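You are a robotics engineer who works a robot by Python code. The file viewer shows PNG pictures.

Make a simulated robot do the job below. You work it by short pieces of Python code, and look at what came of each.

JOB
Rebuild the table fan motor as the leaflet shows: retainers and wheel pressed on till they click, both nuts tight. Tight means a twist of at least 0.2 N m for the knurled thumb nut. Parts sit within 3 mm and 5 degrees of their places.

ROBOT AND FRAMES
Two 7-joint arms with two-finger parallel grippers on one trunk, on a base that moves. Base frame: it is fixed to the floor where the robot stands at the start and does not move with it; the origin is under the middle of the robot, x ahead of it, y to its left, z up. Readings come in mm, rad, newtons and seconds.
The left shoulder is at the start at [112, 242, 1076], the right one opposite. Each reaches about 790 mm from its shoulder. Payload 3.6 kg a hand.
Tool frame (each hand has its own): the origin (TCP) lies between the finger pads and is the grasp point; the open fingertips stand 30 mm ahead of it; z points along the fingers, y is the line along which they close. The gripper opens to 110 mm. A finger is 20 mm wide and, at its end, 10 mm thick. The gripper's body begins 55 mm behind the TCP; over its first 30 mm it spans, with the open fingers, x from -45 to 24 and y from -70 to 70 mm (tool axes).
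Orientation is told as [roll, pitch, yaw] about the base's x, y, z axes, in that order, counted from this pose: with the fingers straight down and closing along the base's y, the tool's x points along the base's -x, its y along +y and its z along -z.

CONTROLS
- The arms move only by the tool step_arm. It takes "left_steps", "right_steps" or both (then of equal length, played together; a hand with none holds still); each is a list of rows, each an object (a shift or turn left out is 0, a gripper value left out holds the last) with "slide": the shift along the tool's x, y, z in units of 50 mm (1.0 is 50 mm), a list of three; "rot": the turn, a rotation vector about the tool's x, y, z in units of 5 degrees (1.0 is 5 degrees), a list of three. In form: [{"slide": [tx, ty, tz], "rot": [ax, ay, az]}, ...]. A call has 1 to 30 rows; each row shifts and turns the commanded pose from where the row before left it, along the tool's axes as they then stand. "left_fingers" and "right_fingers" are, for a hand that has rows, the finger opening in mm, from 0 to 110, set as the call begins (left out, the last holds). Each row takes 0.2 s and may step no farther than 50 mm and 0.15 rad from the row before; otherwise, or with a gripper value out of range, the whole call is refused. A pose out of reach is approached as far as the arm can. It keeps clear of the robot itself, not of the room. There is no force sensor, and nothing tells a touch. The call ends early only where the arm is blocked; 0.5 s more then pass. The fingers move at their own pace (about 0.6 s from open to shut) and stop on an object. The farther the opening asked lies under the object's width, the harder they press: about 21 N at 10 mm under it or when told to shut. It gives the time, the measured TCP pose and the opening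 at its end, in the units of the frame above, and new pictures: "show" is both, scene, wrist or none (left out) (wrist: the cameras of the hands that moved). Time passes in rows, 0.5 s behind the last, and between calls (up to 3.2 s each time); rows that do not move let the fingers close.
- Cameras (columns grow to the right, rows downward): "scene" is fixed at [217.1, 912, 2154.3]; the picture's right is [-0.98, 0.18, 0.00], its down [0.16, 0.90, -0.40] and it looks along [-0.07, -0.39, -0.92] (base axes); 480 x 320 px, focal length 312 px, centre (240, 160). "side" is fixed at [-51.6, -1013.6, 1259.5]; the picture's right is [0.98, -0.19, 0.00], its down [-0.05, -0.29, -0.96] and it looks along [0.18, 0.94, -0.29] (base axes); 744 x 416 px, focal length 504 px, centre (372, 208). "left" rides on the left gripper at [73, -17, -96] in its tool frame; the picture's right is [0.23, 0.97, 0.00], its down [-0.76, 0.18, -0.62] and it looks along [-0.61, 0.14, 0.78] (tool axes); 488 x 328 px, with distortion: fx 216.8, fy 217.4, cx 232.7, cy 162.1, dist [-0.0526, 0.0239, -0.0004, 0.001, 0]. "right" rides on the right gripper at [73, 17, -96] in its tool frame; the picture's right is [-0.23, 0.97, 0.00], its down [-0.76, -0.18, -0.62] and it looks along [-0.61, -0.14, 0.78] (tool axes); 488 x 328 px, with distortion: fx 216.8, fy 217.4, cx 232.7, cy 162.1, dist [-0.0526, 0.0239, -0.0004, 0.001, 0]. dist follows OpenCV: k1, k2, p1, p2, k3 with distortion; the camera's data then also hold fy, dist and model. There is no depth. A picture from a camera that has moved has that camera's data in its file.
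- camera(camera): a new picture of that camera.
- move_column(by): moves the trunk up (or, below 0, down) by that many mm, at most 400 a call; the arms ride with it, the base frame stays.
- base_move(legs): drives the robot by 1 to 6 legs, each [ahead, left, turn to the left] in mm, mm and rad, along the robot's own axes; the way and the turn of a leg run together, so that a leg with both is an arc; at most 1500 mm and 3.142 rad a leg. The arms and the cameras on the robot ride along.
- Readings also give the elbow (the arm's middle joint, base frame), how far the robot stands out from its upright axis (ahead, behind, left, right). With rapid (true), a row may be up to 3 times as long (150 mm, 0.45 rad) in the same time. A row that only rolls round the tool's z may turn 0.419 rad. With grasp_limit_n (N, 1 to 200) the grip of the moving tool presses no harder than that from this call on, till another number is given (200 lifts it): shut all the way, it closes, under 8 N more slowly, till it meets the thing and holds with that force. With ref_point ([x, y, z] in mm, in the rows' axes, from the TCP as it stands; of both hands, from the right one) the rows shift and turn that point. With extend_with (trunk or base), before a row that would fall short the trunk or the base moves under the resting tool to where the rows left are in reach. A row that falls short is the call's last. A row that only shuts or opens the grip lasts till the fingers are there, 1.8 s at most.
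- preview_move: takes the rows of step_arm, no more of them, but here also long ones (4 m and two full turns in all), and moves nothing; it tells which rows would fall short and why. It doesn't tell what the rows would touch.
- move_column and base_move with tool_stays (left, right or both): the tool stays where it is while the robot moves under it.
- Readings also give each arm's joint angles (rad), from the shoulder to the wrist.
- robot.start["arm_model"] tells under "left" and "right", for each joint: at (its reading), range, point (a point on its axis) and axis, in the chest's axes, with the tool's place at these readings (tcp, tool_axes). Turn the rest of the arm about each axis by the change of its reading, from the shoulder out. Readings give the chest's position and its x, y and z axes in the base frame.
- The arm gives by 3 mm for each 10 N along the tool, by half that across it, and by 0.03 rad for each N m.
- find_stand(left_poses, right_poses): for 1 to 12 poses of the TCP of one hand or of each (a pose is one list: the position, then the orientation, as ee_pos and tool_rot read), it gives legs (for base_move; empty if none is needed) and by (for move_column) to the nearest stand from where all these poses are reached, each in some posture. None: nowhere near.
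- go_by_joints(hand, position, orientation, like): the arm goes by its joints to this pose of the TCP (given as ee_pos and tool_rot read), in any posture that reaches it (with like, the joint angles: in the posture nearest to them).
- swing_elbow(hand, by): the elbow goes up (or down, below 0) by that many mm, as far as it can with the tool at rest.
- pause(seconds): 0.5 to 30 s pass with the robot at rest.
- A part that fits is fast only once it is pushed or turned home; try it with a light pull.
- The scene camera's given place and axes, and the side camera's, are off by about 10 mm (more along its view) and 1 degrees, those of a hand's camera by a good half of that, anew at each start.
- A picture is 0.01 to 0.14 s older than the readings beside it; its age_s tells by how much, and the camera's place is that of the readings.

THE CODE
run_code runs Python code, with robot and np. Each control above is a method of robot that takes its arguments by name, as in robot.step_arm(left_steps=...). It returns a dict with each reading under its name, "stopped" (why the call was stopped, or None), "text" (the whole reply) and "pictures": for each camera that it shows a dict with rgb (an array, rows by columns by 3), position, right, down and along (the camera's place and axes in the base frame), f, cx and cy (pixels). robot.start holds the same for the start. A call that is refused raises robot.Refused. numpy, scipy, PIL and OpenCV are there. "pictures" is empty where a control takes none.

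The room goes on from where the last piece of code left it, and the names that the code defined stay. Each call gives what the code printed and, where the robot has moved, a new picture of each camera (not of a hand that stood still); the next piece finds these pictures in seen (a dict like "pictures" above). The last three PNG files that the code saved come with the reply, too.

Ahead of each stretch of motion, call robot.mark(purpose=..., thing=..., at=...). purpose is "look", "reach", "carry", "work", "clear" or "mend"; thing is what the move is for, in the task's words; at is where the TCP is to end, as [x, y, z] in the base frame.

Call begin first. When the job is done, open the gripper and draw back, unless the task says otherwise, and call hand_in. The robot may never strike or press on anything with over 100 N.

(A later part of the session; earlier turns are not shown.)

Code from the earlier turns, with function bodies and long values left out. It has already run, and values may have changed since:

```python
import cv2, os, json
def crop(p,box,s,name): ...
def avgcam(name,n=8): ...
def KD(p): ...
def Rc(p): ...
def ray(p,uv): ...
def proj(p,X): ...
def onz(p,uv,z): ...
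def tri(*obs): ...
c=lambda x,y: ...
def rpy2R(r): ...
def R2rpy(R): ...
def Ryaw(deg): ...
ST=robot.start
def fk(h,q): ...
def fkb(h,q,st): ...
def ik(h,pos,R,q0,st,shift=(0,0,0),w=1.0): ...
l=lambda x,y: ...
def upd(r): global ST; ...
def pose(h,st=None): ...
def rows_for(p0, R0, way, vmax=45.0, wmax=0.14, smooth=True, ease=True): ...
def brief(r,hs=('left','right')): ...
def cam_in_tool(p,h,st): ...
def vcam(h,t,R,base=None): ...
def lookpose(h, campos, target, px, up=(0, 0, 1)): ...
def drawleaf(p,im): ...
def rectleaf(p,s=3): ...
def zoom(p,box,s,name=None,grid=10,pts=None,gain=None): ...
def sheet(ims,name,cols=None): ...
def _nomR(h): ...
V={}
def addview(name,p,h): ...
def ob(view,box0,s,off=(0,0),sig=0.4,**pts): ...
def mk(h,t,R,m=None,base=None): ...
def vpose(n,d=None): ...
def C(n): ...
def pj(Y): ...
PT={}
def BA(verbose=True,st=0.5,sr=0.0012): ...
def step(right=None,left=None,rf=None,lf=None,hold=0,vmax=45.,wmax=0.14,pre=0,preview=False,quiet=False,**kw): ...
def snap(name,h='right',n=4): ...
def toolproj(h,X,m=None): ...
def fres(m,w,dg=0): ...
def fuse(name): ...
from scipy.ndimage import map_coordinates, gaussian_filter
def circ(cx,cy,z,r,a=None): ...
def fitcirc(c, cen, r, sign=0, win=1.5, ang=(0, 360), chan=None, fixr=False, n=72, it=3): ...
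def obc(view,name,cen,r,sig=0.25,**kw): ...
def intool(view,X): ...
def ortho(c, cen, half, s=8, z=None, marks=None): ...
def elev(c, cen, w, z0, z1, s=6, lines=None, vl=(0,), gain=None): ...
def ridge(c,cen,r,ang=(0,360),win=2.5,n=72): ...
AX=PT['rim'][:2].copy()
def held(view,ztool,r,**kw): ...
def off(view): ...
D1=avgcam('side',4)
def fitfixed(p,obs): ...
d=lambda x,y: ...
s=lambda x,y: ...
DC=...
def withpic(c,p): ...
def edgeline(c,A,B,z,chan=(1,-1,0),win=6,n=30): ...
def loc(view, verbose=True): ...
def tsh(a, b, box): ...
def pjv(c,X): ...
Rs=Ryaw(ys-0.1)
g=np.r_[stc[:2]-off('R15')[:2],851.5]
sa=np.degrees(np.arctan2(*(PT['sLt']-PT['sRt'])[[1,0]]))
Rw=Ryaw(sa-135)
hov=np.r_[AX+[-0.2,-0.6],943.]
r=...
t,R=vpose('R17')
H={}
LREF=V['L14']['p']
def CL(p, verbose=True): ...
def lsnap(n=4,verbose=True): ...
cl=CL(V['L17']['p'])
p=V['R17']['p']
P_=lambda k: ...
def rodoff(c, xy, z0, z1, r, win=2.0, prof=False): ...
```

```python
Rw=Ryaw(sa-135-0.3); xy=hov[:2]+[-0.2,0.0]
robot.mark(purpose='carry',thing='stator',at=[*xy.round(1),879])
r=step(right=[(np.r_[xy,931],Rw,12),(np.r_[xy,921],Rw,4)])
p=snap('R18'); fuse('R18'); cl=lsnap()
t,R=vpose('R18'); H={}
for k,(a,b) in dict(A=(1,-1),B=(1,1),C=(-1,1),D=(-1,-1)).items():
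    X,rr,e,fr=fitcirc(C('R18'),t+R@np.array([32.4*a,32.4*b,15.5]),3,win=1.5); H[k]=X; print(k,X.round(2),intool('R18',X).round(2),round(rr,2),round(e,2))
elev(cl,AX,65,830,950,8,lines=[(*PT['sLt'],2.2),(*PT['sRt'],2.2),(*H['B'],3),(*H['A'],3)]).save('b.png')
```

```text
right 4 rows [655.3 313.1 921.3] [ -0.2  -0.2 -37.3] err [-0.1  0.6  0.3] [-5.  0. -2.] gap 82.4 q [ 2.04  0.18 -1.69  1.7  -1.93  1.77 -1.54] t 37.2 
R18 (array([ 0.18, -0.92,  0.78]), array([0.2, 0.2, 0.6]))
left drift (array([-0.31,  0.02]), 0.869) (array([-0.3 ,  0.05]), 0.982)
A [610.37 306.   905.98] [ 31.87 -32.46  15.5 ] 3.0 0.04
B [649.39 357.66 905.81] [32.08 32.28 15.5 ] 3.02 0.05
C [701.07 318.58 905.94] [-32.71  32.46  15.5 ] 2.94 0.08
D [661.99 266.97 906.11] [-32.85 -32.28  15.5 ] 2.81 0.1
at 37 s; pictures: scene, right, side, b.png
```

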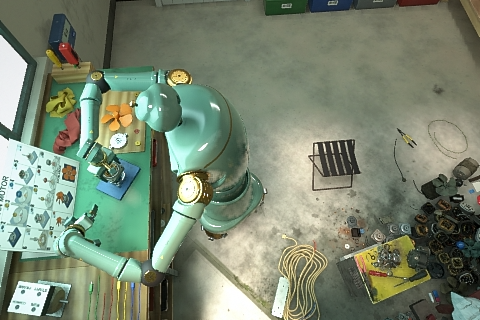

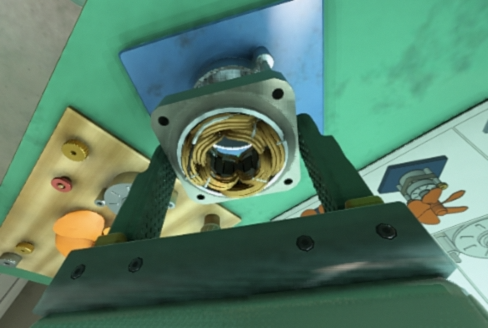

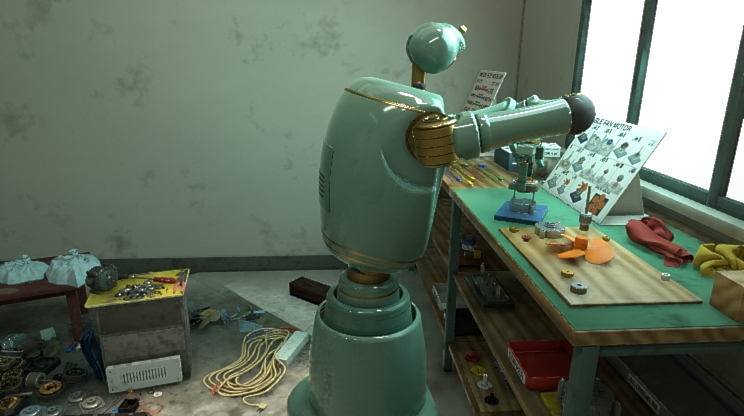

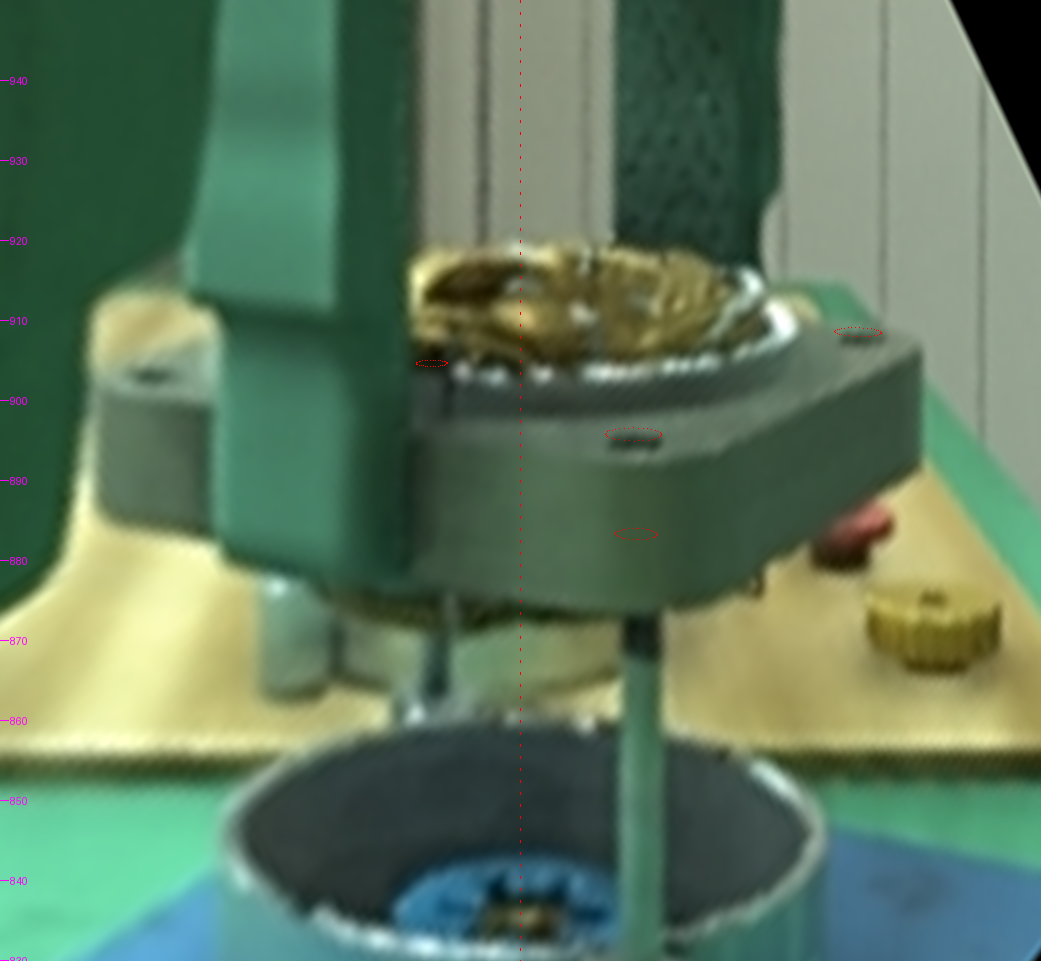

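```python
xy=xy+[-0.5,0.1]
r=step(right=[(np.r_[xy,889],Rw,11),(np.r_[xy,877],Rw,4)])
p=snap('R19'); cl=lsnap()
t,R=vpose('R19'); H={}
for k,(a,b) in dict(A=(1,-1),C=(-1,1)).items():
    X,rr,e,fr=fitcirc(C('R19'),t+R@np.array([32.4*a,32.4*b,15.5]),3,win=1.5); H[k]=X; print(k,X.round(2),intool('R19',X).round(2),round(rr,2),round(e,2))
sheet([elev(cl,AX,65,810,920,7,lines=[(*H['A'][:2],863.4,3),(*H['C'][:2],863.4,3)]),zoom(p,(130,50,350,230),4)],'b.png')
```

```text
right 6 rows [653.9 313.6 879.1] [  0.1  -0.2 -37.5] err [-1.   1.   2.1] [-2. -4. -5.] gap 82.4 q [ 1.96  0.18 -1.73  1.71 -1.99  1.7  -1.49] t 38.9 
R19 (array([ 1.02, -0.24,  1.35]), array([-0.4,  1.6,  1.5]))
left drift (array([-0.61, -0.2 ]), 0.625) (array([0.58, 1.02]), 0.926)
A [609.47 307.   864.15] [ 31.81 -32.47  15.5 ] 3.0 0.05
C [700.1  319.37 864.4 ] [-32.65  32.44  15.5 ] 2.92 0.09
at 39 s; pictures: scene, right, side, b.png
```

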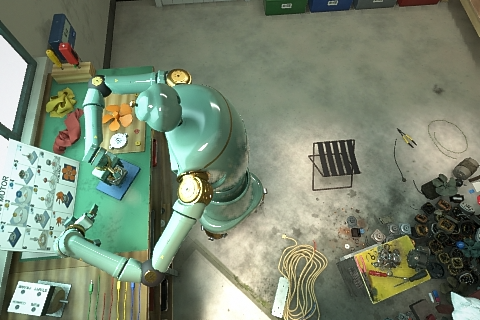

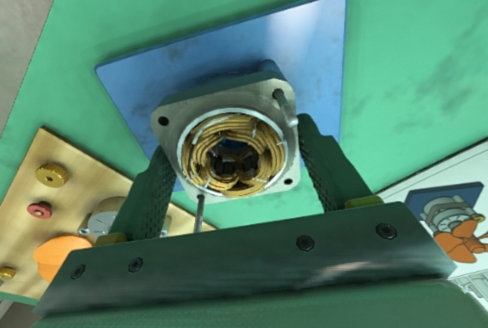

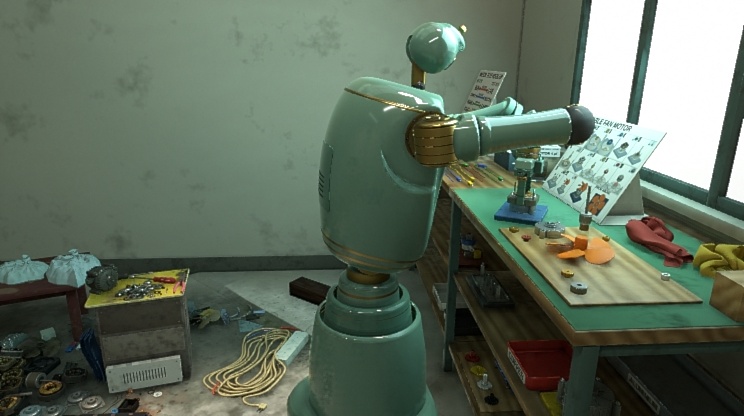

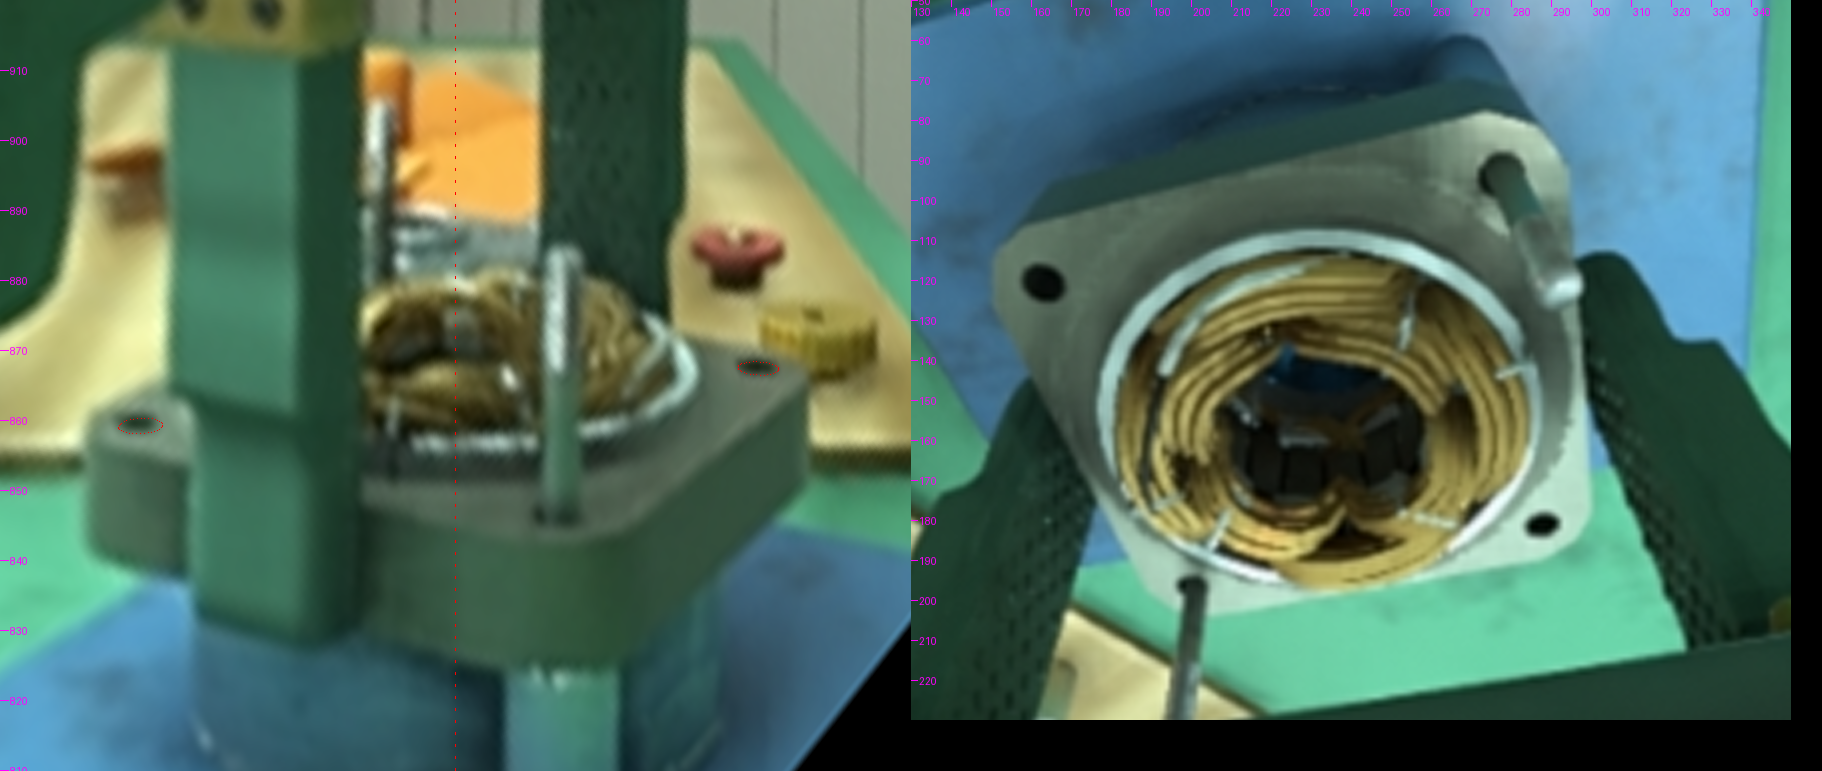

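```python
def CL(p,verbose=True):
    sh=tsh(LREF,p,(15,0,60,30)); sh2=tsh(LREF,p,(165,0,230,90))
    if verbose: print('left drift',sh,sh2)
    d_=(sh[0]+sh2[0])/2+np.array([-0.15,0])
    q=dict(C('L3')); q['rgb']=cv2.warpAffine(p['rgb'],np.array([[1,0,d_[0]],[0,1,d_[1]]],np.float32),(488,328),flags=cv2.INTER_CUBIC|cv2.WARP_INVERSE_MAP,borderMode=cv2.BORDER_REPLICATE); return q
print(tsh(V['L3']['p'],LREF,(15,0,60,30)),tsh(V['L3']['p'],LREF,(165,0,230,90)))
rt=PT['rtop']
sheet([elev(withpic(DC,D1),rt,30,795,945,6),elev(C('R1'),rt,30,795,945,6),elev(C('R7'),rt,30,795,945,6),elev(C('R8'),rt,30,795,945,6),elev(C('R18'),rt,30,795,945,6)],'a.png')
for v in('R1','R7','R8'):
    print(v,[np.round(rodoff(C(v),rt,z,z+10,4)[:2],2).tolist() for z in(868,890,912)],rodoff(C(v),rt,880,890,4)[2].round(2))
print([np.round(rodoff(withpic(DC,D1),rt,z,z+10,4)[:2],2).tolist() for z in(868,890,912)])
for v in('R1','R7','R8'):
  for z in(850,854): print(v,z,fitcirc(C(v),np.r_[rt[:2],z],15,sign=-1,win=3))
```

```text
(array([0.17, 0.13]), 0.935) (array([-0.06,  0.03]), 0.999)
R1 [[0.02, 3.57], [-0.03, 3.57], [-0.18, 3.67]] [-0.22 -0.98  0.  ]
R7 [[0.27, 3.92], [0.3, 3.9], [0.35, 3.9]] [-0.62 -0.79  0.  ]
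R8 [[0.57, 3.92], [0.52, 4.07], [2.45, 4.45]] [-0.62 -0.79  0.  ]
[[-1.15, 3.6], [-1.33, 3.57], [-0.58, 3.57]]
R1 850 (array([757.79130582, 143.38859323, 850.        ]), np.float64(14.51681474306284), np.float64(0.252356850181722), np.float64(0.9027777777777778))
R1 854 (array([755.04016138, 143.99762149, 854.        ]), np.float64(14.331520330905414), np.float64(0.23900506189077322), np.float64(0.9027777777777778))
R7 850 (array([754.81635624, 143.09815797, 850.        ]), np.float64(14.996260436198524), np.float64(0.5248905608417128), np.float64(0.875))
R7 854 (array([753.58938763, 143.99939285, 854.        ]), np.float64(14.514829437343073), np.float64(0.4111521178086232), np.float64(0.8611111111111112))
R8 850 (array([755.69643356, 141.78288572, 850.        ]), np.float64(15.245681052138616), np.float64(0.45284616989352494), np.float64(0.8472222222222222))
R8 854 (array([753.81460088, 143.33153313, 854.        ]), np.float64(14.570141540477215), np.float64(0.43537481878355605), np.float64(0.8472222222222222))
at 39 s; pictures: a.png
```

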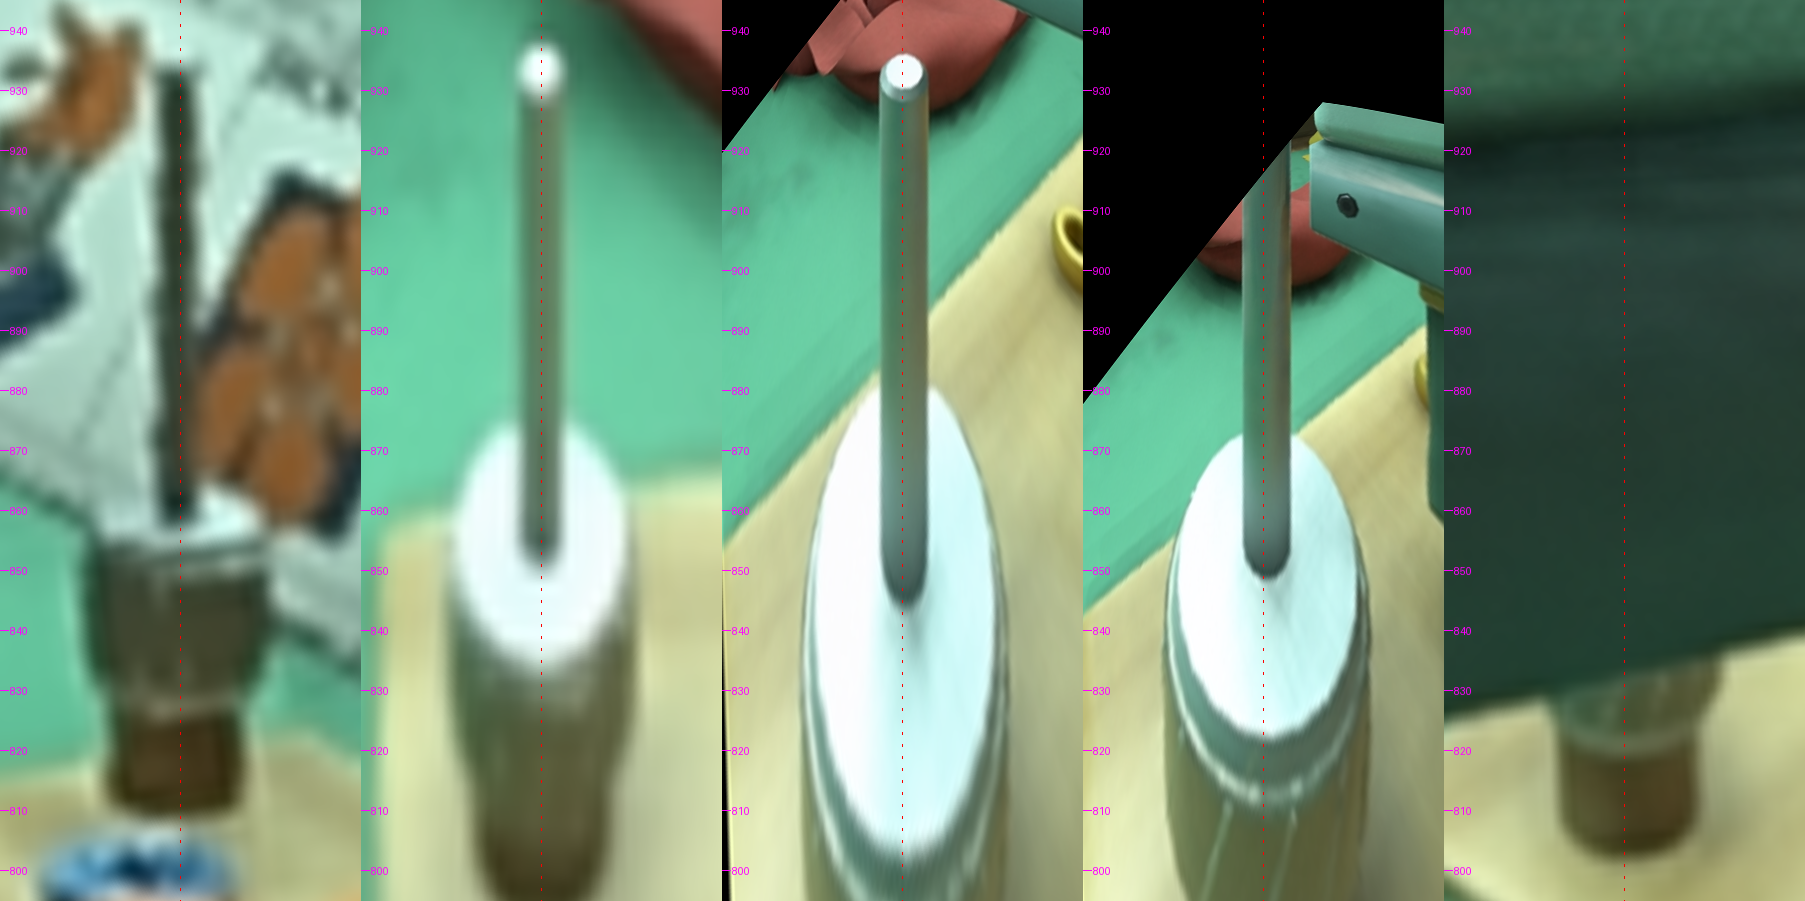

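```python
robot.mark(purpose='clear',thing='stator',at=[*AX.round(),935])
r=step(right=[(np.r_[xy,879.5],Rw,2.5),(np.r_[xy,895],Rw,16),(np.r_[xy,940],Rw,45)],rf=94)
p1=snap('R20'); fuse('R20')
Rw=Ryaw(-37)
g=np.array([753.4,143.8,907.5])
robot.mark(purpose='reach',thing='rotor',at=g.tolist())
r=step(right=[((680,270,975),Rw),((745,160,982),Rw),(g+[0,0,60],Rw,30),(g+[0,0,15],Rw,30),(g,Rw,15)],rf=28)
p=snap('R21'); fuse('R21')
X,rr,e,fr=fitcirc(C('R21'),np.r_[rt[:2],855],14.5,win=2,ang=(60,220),sign=-1); print(X,rr,e,intool('R21',X), rodoff(C('R21'),rt,880,920,4))
sheet([zoom(p1,(150,30,320,200),5),zoom(p,(150,70,320,240),5)],'a.png')
```

```text
right 3 rows [653.9 313.7 941.8] [  0.1  -0.2 -37.5] err [-1.   1.1  1.8] [-2. -4. -5.] gap 94.5 q [ 2.08  0.18 -1.68  1.7  -1.9   1.79 -1.55] t 39.9 
R20 (array([-1.21, -1.9 , -0.13]), array([-2.3,  3.2,  3. ]))
right 8 rows [753.4 144.2 907. ] [  0.   -0.1 -37. ] err [ 0.   0.4 -0.5] [-1. -1.  1.] gap 28.0 q [ 2.06  0.55 -1.83  1.59 -1.91  1.72 -2.02] t 42.0 
R21 (array([-0.47, -0.79,  0.14]), array([-2.9,  0.7, -0.7]))
[753.25363126 144.29356129 855.        ] 14.157940840506832 0.11100683735850027 [ 0.34187006  0.44416896 52.21217784] (np.float64(0.07499999999997486), np.float64(3.924999999999986), array([-0.76638511, -0.6423814 ,  0.        ]))
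at 42 s; pictures: scene, right, side, a.png
```

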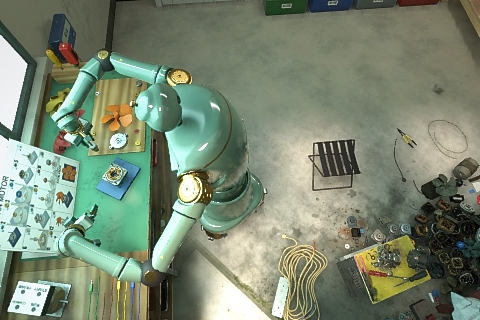

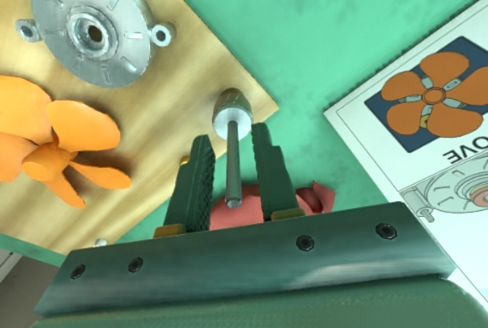

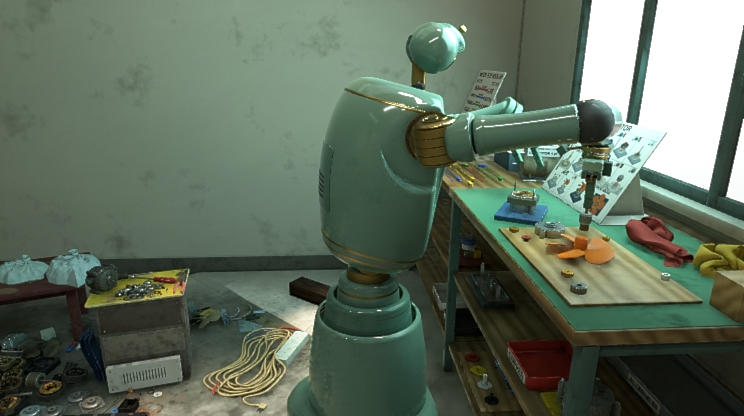

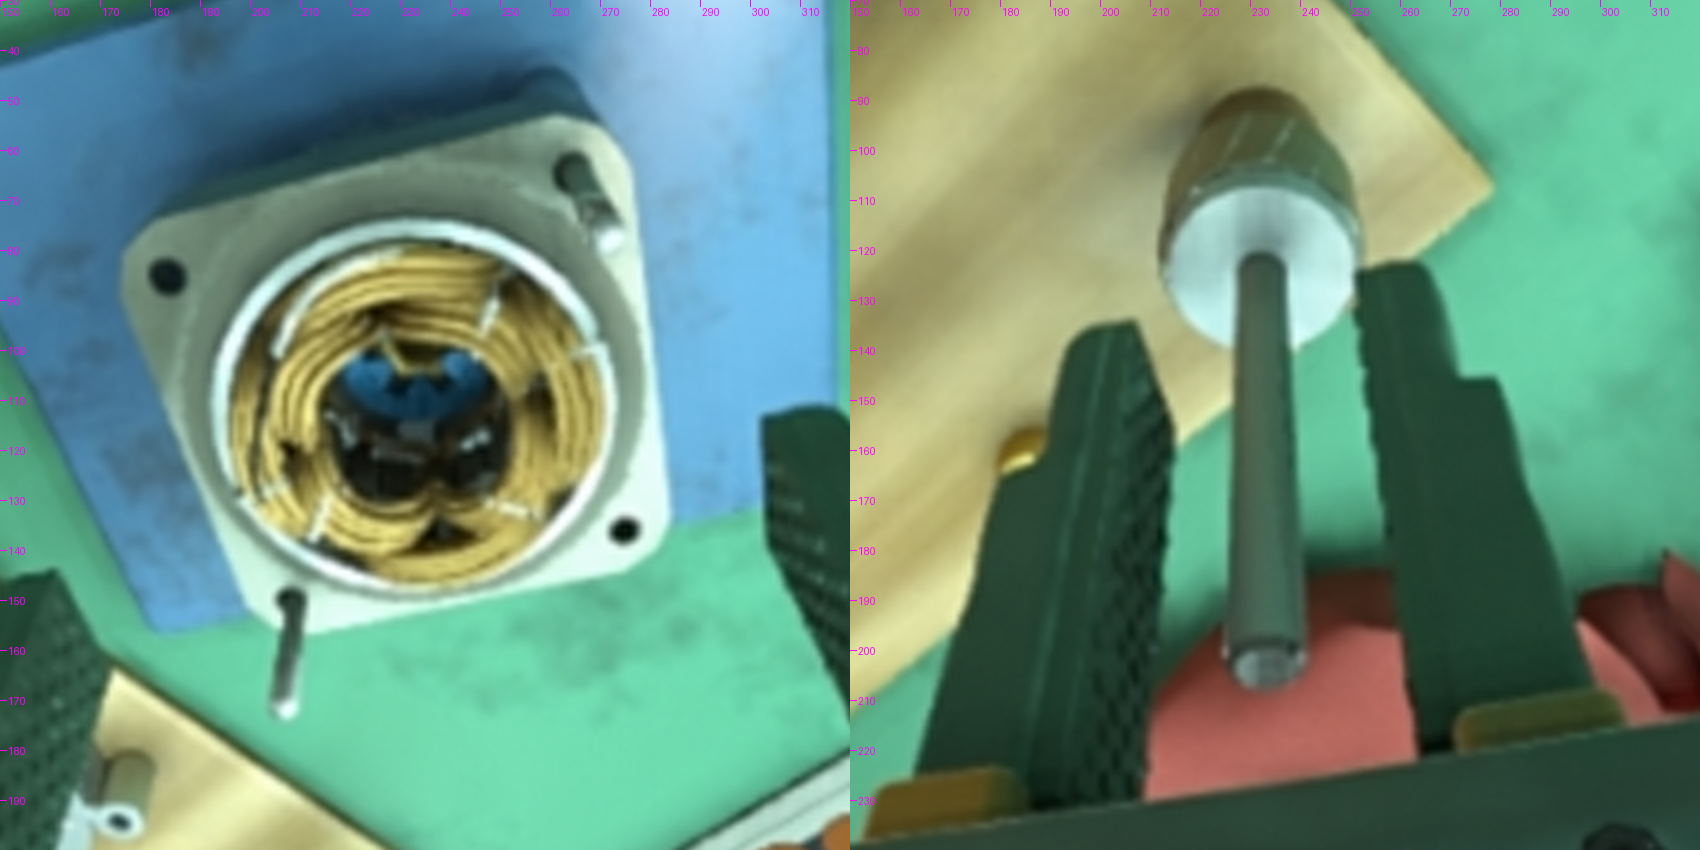

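```python
r=step(right=[],rf=0,hold=1)
assert 4<r['right_finger_gap']<10
hov=np.r_[AX+[-0.3,-0.7],984.]
robot.mark(purpose='carry',thing='rotor',at=hov.round(1).tolist())
r=step(right=[(g+[0,0,12],Rw,12),(g+[0,0,45],Rw,22),((740,170,1000),Rw,35),((670,292,1012),Rw,40),(hov+[0,0,20],Rw,25),(hov,Rw,15)])
p=snap('R22'); fuse('R22'); cl=lsnap()
hb=held('R22',52.2,14.2,win=2,ang=(60,220),sign=-1)
sheet([zoom(p,(150,30,320,240),5),elev(cl,AX,55,830,980,7)],'a.png')
```

```text
right 1 rows [754.2 143.7 908.3] [  0.   -0.1 -37. ] err [ 0.8 -0.1  0.8] [-1. -1.  1.] gap 7.4 q [ 2.06  0.55 -1.83  1.58 -1.9   1.72 -2.02] t 42.5 
right 11 rows [654.1 312.7 984.3] [ -0.2  -0.1 -37.1] err [-1.4  0.3  0.3] [-3.  1. -2.] gap 7.8 q [ 2.16  0.18 -1.64  1.66 -1.84  1.86 -1.63] t 45.1 
R22 (array([ 1.28, -0.21, -0.56]), array([ 0.4, -1.1,  3. ]))
left drift (array([-0.27, -0.16]), 0.984) (array([0.01, 0.  ]), 0.999)
held [ 0.94 -0.28 52.2 ] r 14.08 e 0.09 1.0
at 45 s; pictures: scene, right, side, a.png
```

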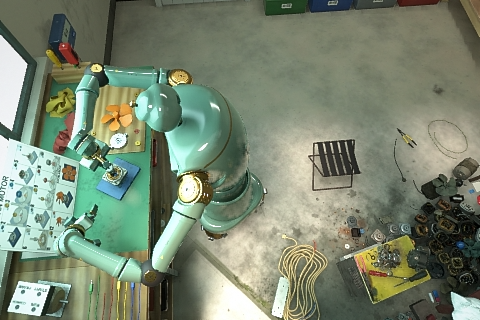

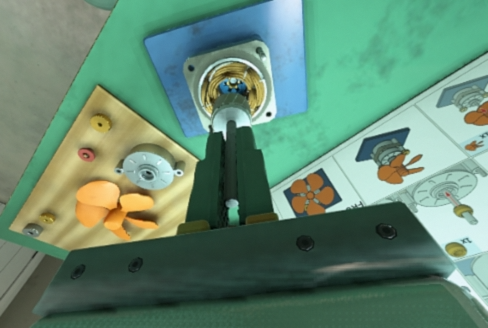

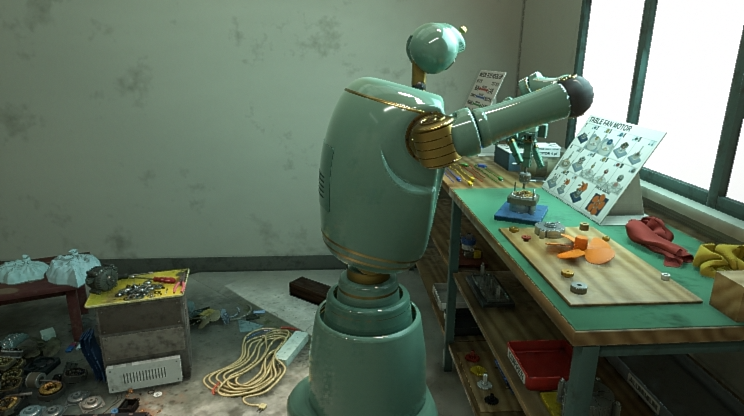

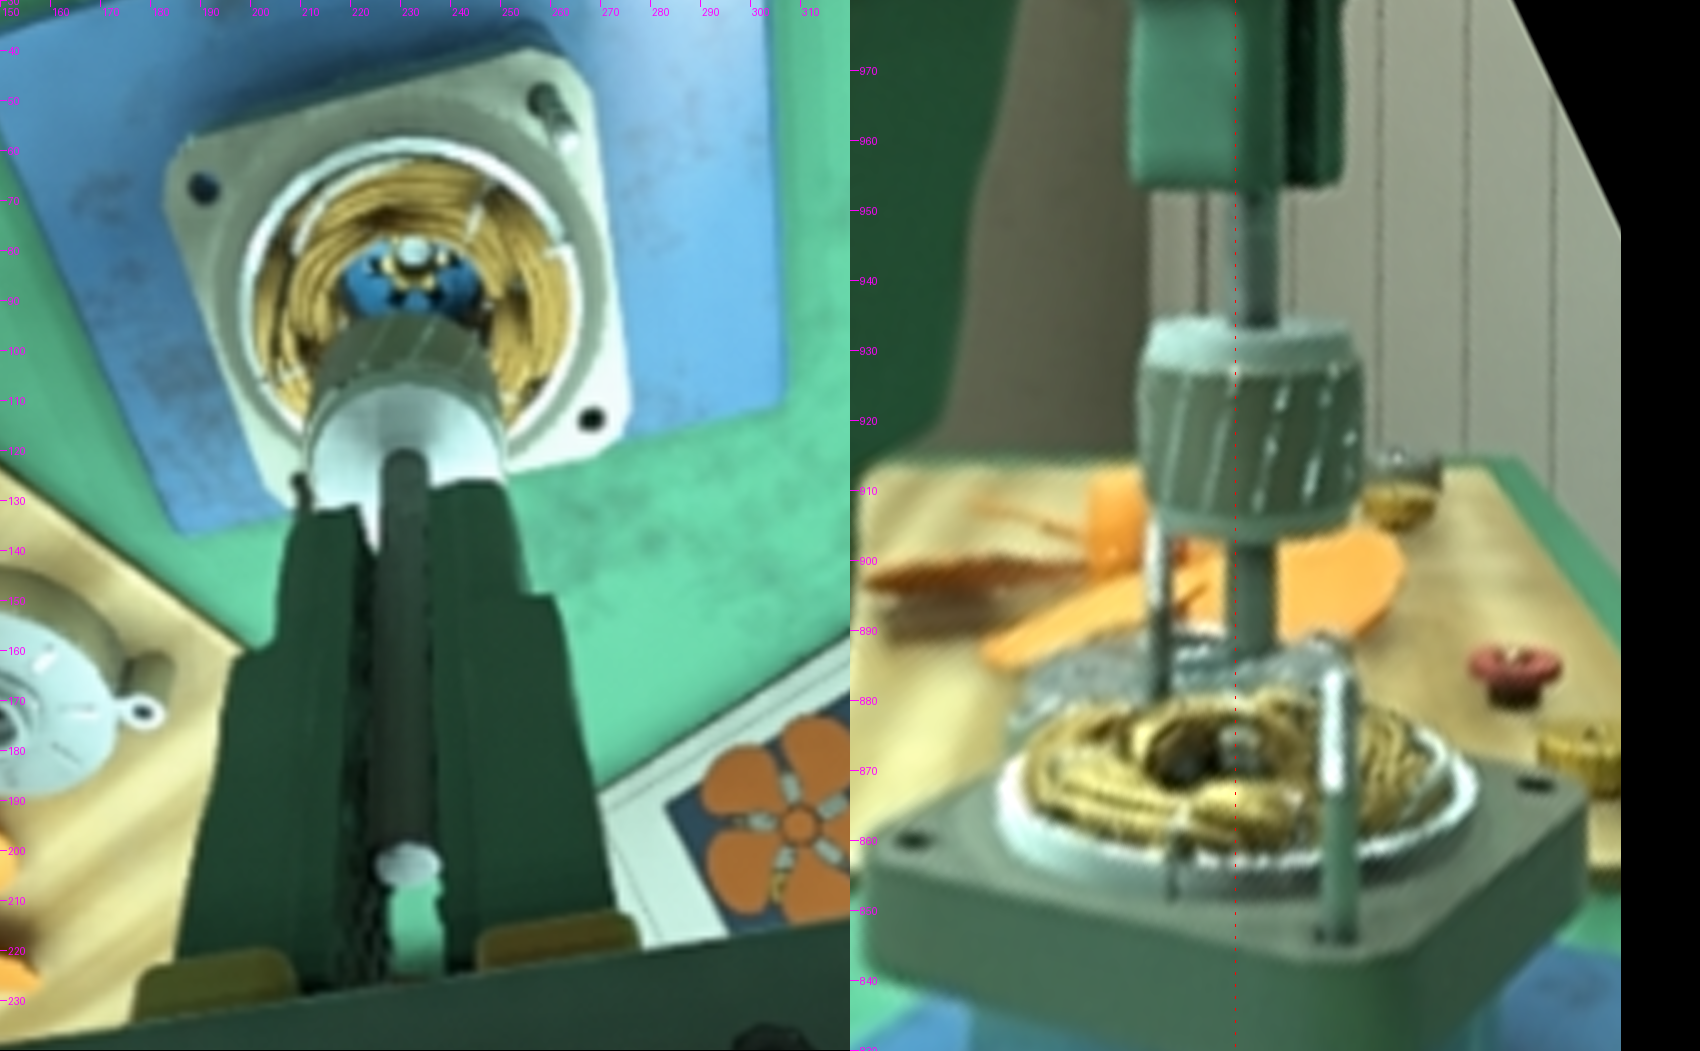

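```python
for z0,z1 in[(891,900),(937,950)]: print('left shaft',rodoff(cl,AX,z0,z1,3.9,win=3.5))
print('left core',rodoff(cl,AX,914,924,16,win=3.5))
print('left spigot',rodoff(cl,AX,864.5,867,34,win=1.5), 'bowl',rodoff(CL(LREF,False),AX,835,843,37.8,win=1.5),'bowl L3',rodoff(C('L3'),AX,835,843,37.8,win=1.5))
c=C('R22'); t,R=vpose('R22'); print('tcp',t,'core',t+R@hb)
for v in('R20','R22'):
    c=C(v); hs=[fitcirc(c,np.r_[AX+45.8*np.array([np.cos(a),np.sin(a)]),863.5],3,win=1.8,sign=1)[0] for a in np.radians([188,8])]
    print(v,np.round(hs,2),np.mean(hs,0).round(2),np.linalg.norm(hs[0]-hs[1]).round(2))
sheet([ortho(C('R22'),np.r_[AX,835],20,14,marks=[(*AX,5),(*AX,10.4)]),ortho(C('R14'),np.r_[AX,835],20,14,marks=[(*AX,5),(*AX,10.4),(*AX,15.6)])],'a.png')
```

```text
left shaft (np.float64(2.3000000000001517), np.float64(3.7500000000000533), array([-0.99122477,  0.13218717,  0.        ]))
left shaft (np.float64(-2.099999999999911), np.float64(3.450000000000049), array([-0.99122477,  0.13218717,  0.        ]))
left core (np.float64(2.225000000000323), np.float64(16.17500000000023), array([-0.99122477,  0.13218717,  0.        ]))
left spigot (np.float64(0.12499999999791811), np.float64(34.024999999998066), array([-0.99122477,  0.13218717,  0.        ])) bowl (np.float64(0.4499999999976865), np.float64(37.69999999999786), array([-0.99122477,  0.13218717,  0.        ])) bowl L3 (np.float64(1.074999999997651), np.float64(37.374999999997875), array([-0.99122477,  0.13218717,  0.        ]))
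tcp [654.98543477 312.52884433 984.01296876] core [654.04737096 312.77423822 931.81306155]
R20 [[610.27 305.47 863.5 ]
 [701.31 318.01 863.5 ]] [655.79 311.74 863.5 ] 91.9
R22 [[609.71 306.27 863.5 ]
 [700.88 319.   863.5 ]] [655.29 312.63 863.5 ] 92.06
at 45 s; pictures: a.png
```

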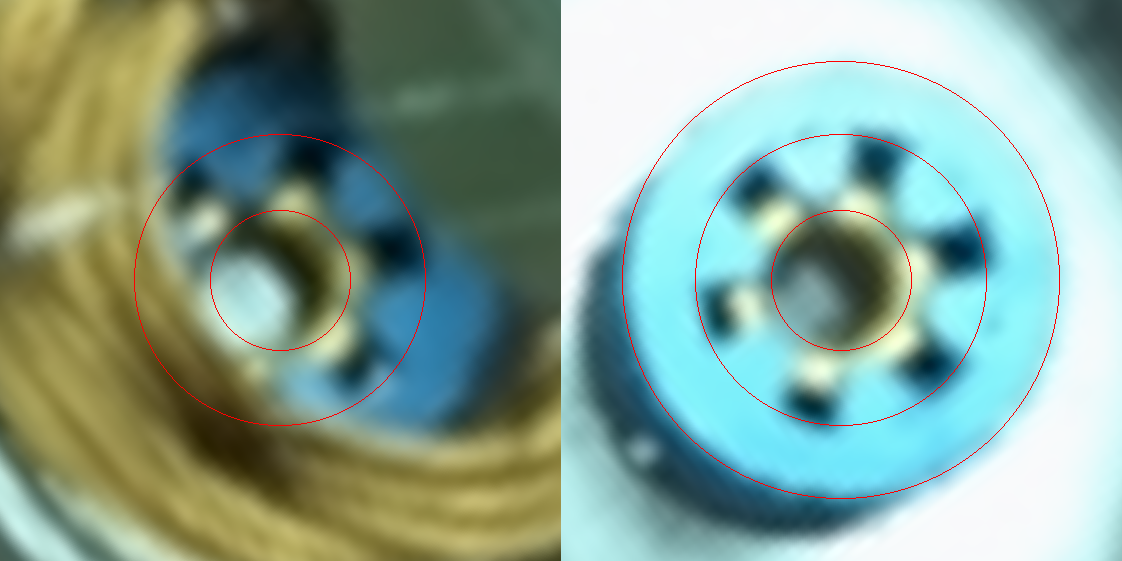

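```python
xy=hov[:2]+[1.6,-0.2]
robot.mark(purpose='carry',thing='rotor',at=[*xy.round(1),920])
r=step(right=[(np.r_[xy,965],Rw,19),(np.r_[xy,939],Rw,13)])
p=snap('R23'); fuse('R23'); cl=lsnap()
hb=held('R23',52.2,14.2,win=2,ang=(60,220),sign=-1)
def stcen(v):
    c=C(v); hs=[fitcirc(c,np.r_[AX+45.8*np.array([np.cos(a),np.sin(a)]),863.5],3,win=1.8,sign=1)[0] for a in np.radians([188,8])]
    X=np.mean(hs,0); L=np.linalg.norm(hs[0]-hs[1]); cam=c['position']; X=cam+(X-cam)*91.8/L
    print(v,'stator centre',X.round(2),'L',L.round(2)); return X
X=stcen('R23'); t,R=vpose('R23'); print('core',(t+R@hb).round(2))
print('left core',rodoff(cl,AX,878,884,16,win=2))
sheet([zoom(p,(150,30,320,240),5),elev(cl,AX,55,830,950,7)],'a.png')
```

```text
right 4 rows [656.  313.4 938.6] [ -0.1  -0.1 -37. ] err [-1.1  1.2 -0.4] [-2.  0.  1.] gap 7.8 q [ 2.08  0.18 -1.68  1.69 -1.89  1.78 -1.57] t 46.3 
R23 (array([ 1.1 , -1.16,  0.87]), array([-1.8, -0.3,  0.2]))
left drift (array([-0.29, -0.09]), 0.992) (array([-0.04,  0.08]), 0.999)
held [ 0.96 -0.28 52.2 ] r 14.07 e 0.1 1.0
R23 stator centre [654.99 312.29 863.98] L 92.06
core [655.78 312.86 886.82]
left core (np.float64(-0.2999999999997325), np.float64(15.650000000000224), array([-0.99122477,  0.13218717,  0.        ]))
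at 46 s; pictures: scene, right, side, a.png
```

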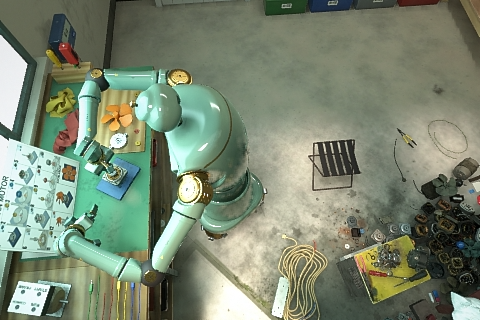

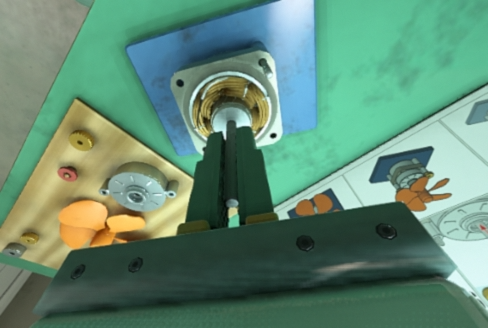

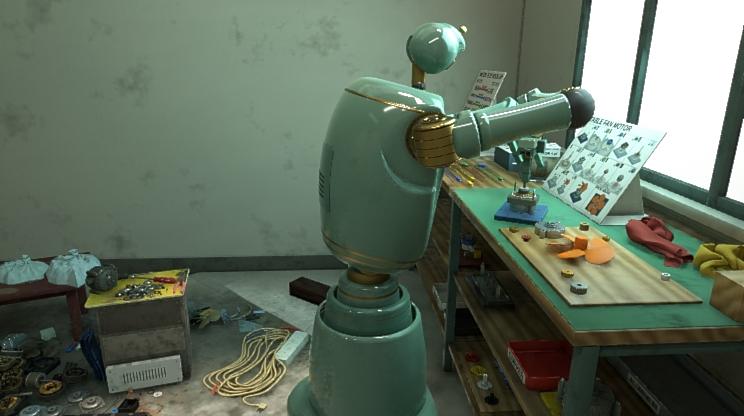

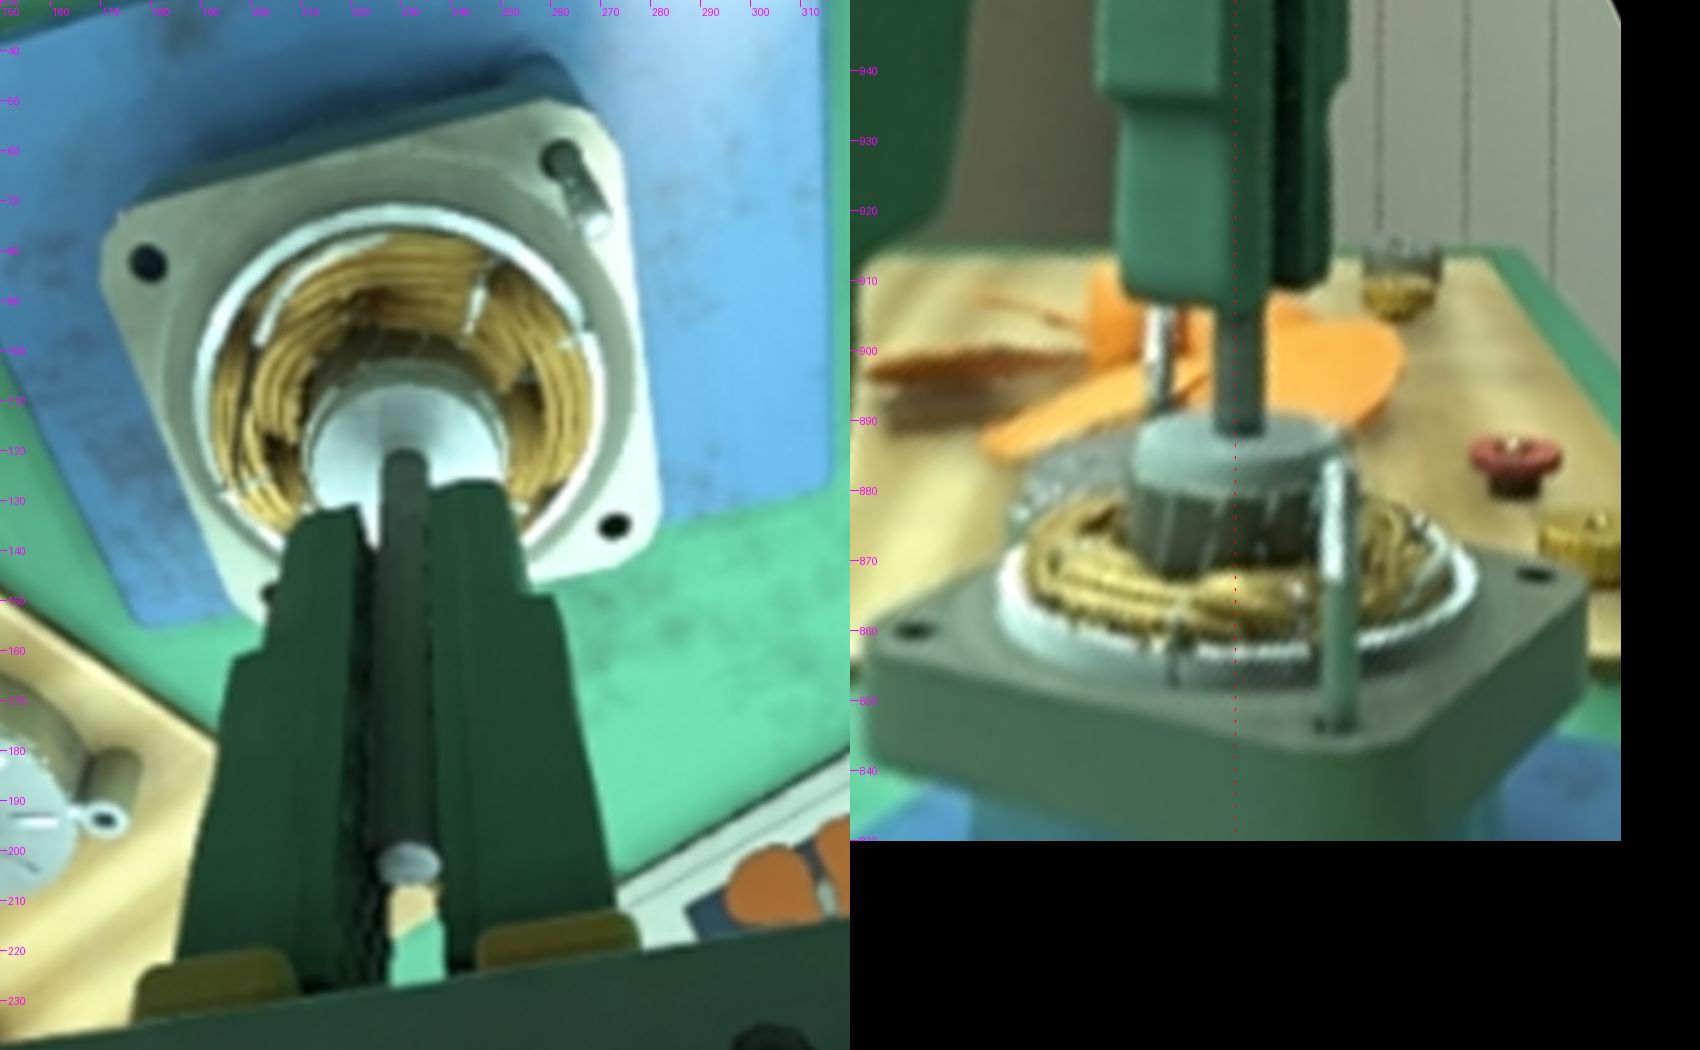

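```python
xy=xy+[0,-0.7]
r=step(right=[(np.r_[xy,935],Rw,4),(np.r_[xy,927],Rw,4)])
if ST['right_ee_pos'][2]<929.5:
    r=step(right=[(np.r_[xy,918],Rw,4.5)])
p=snap('R24'); cl=lsnap()
hb=held('R24',52.2,14.2,win=2,ang=(60,220),sign=-1)
X=stcen('R24'); t,R=vpose('R24'); print('core',(t+R@hb).round(2), 'tcp z by stator',t[2]+863.8-X[2])
sheet([zoom(p,(150,30,320,240),5),elev(cl,AX,55,830,950,7)],'a.png')
```

```text
right 4 rows [657.2 312.1 927.9] [ -0.1  -0.1 -37. ] err [0.1 0.6 0.9] [-2.  0.  1.] gap 7.8 q [ 2.06  0.18 -1.7   1.69 -1.91  1.77 -1.56] t 47.4 
right 2 rows [656.5 312.6 920. ] [  0.   -0.2 -37. ] err [-0.6  1.1  2. ] [-2. -2.  1.] gap 7.8 q [ 2.05  0.18 -1.7   1.7  -1.92  1.75 -1.54] t 48.1 
R24 (array([ 1.34, -0.05, -0.22]), array([-2. , -0.1, -0.3]))
left drift (array([-0.1 , -0.12]), 0.99) (array([ 0.15, -0.1 ]), 0.997)
held [ 0.98 -0.35 52.2 ] r 14.09 e 0.12 1.0
R24 stator centre [655.28 312.43 863.54] L 91.82
core [656.3  312.75 867.69] tcp z by stator 920.1542365923484
at 48 s; pictures: scene, right, side, a.png
```

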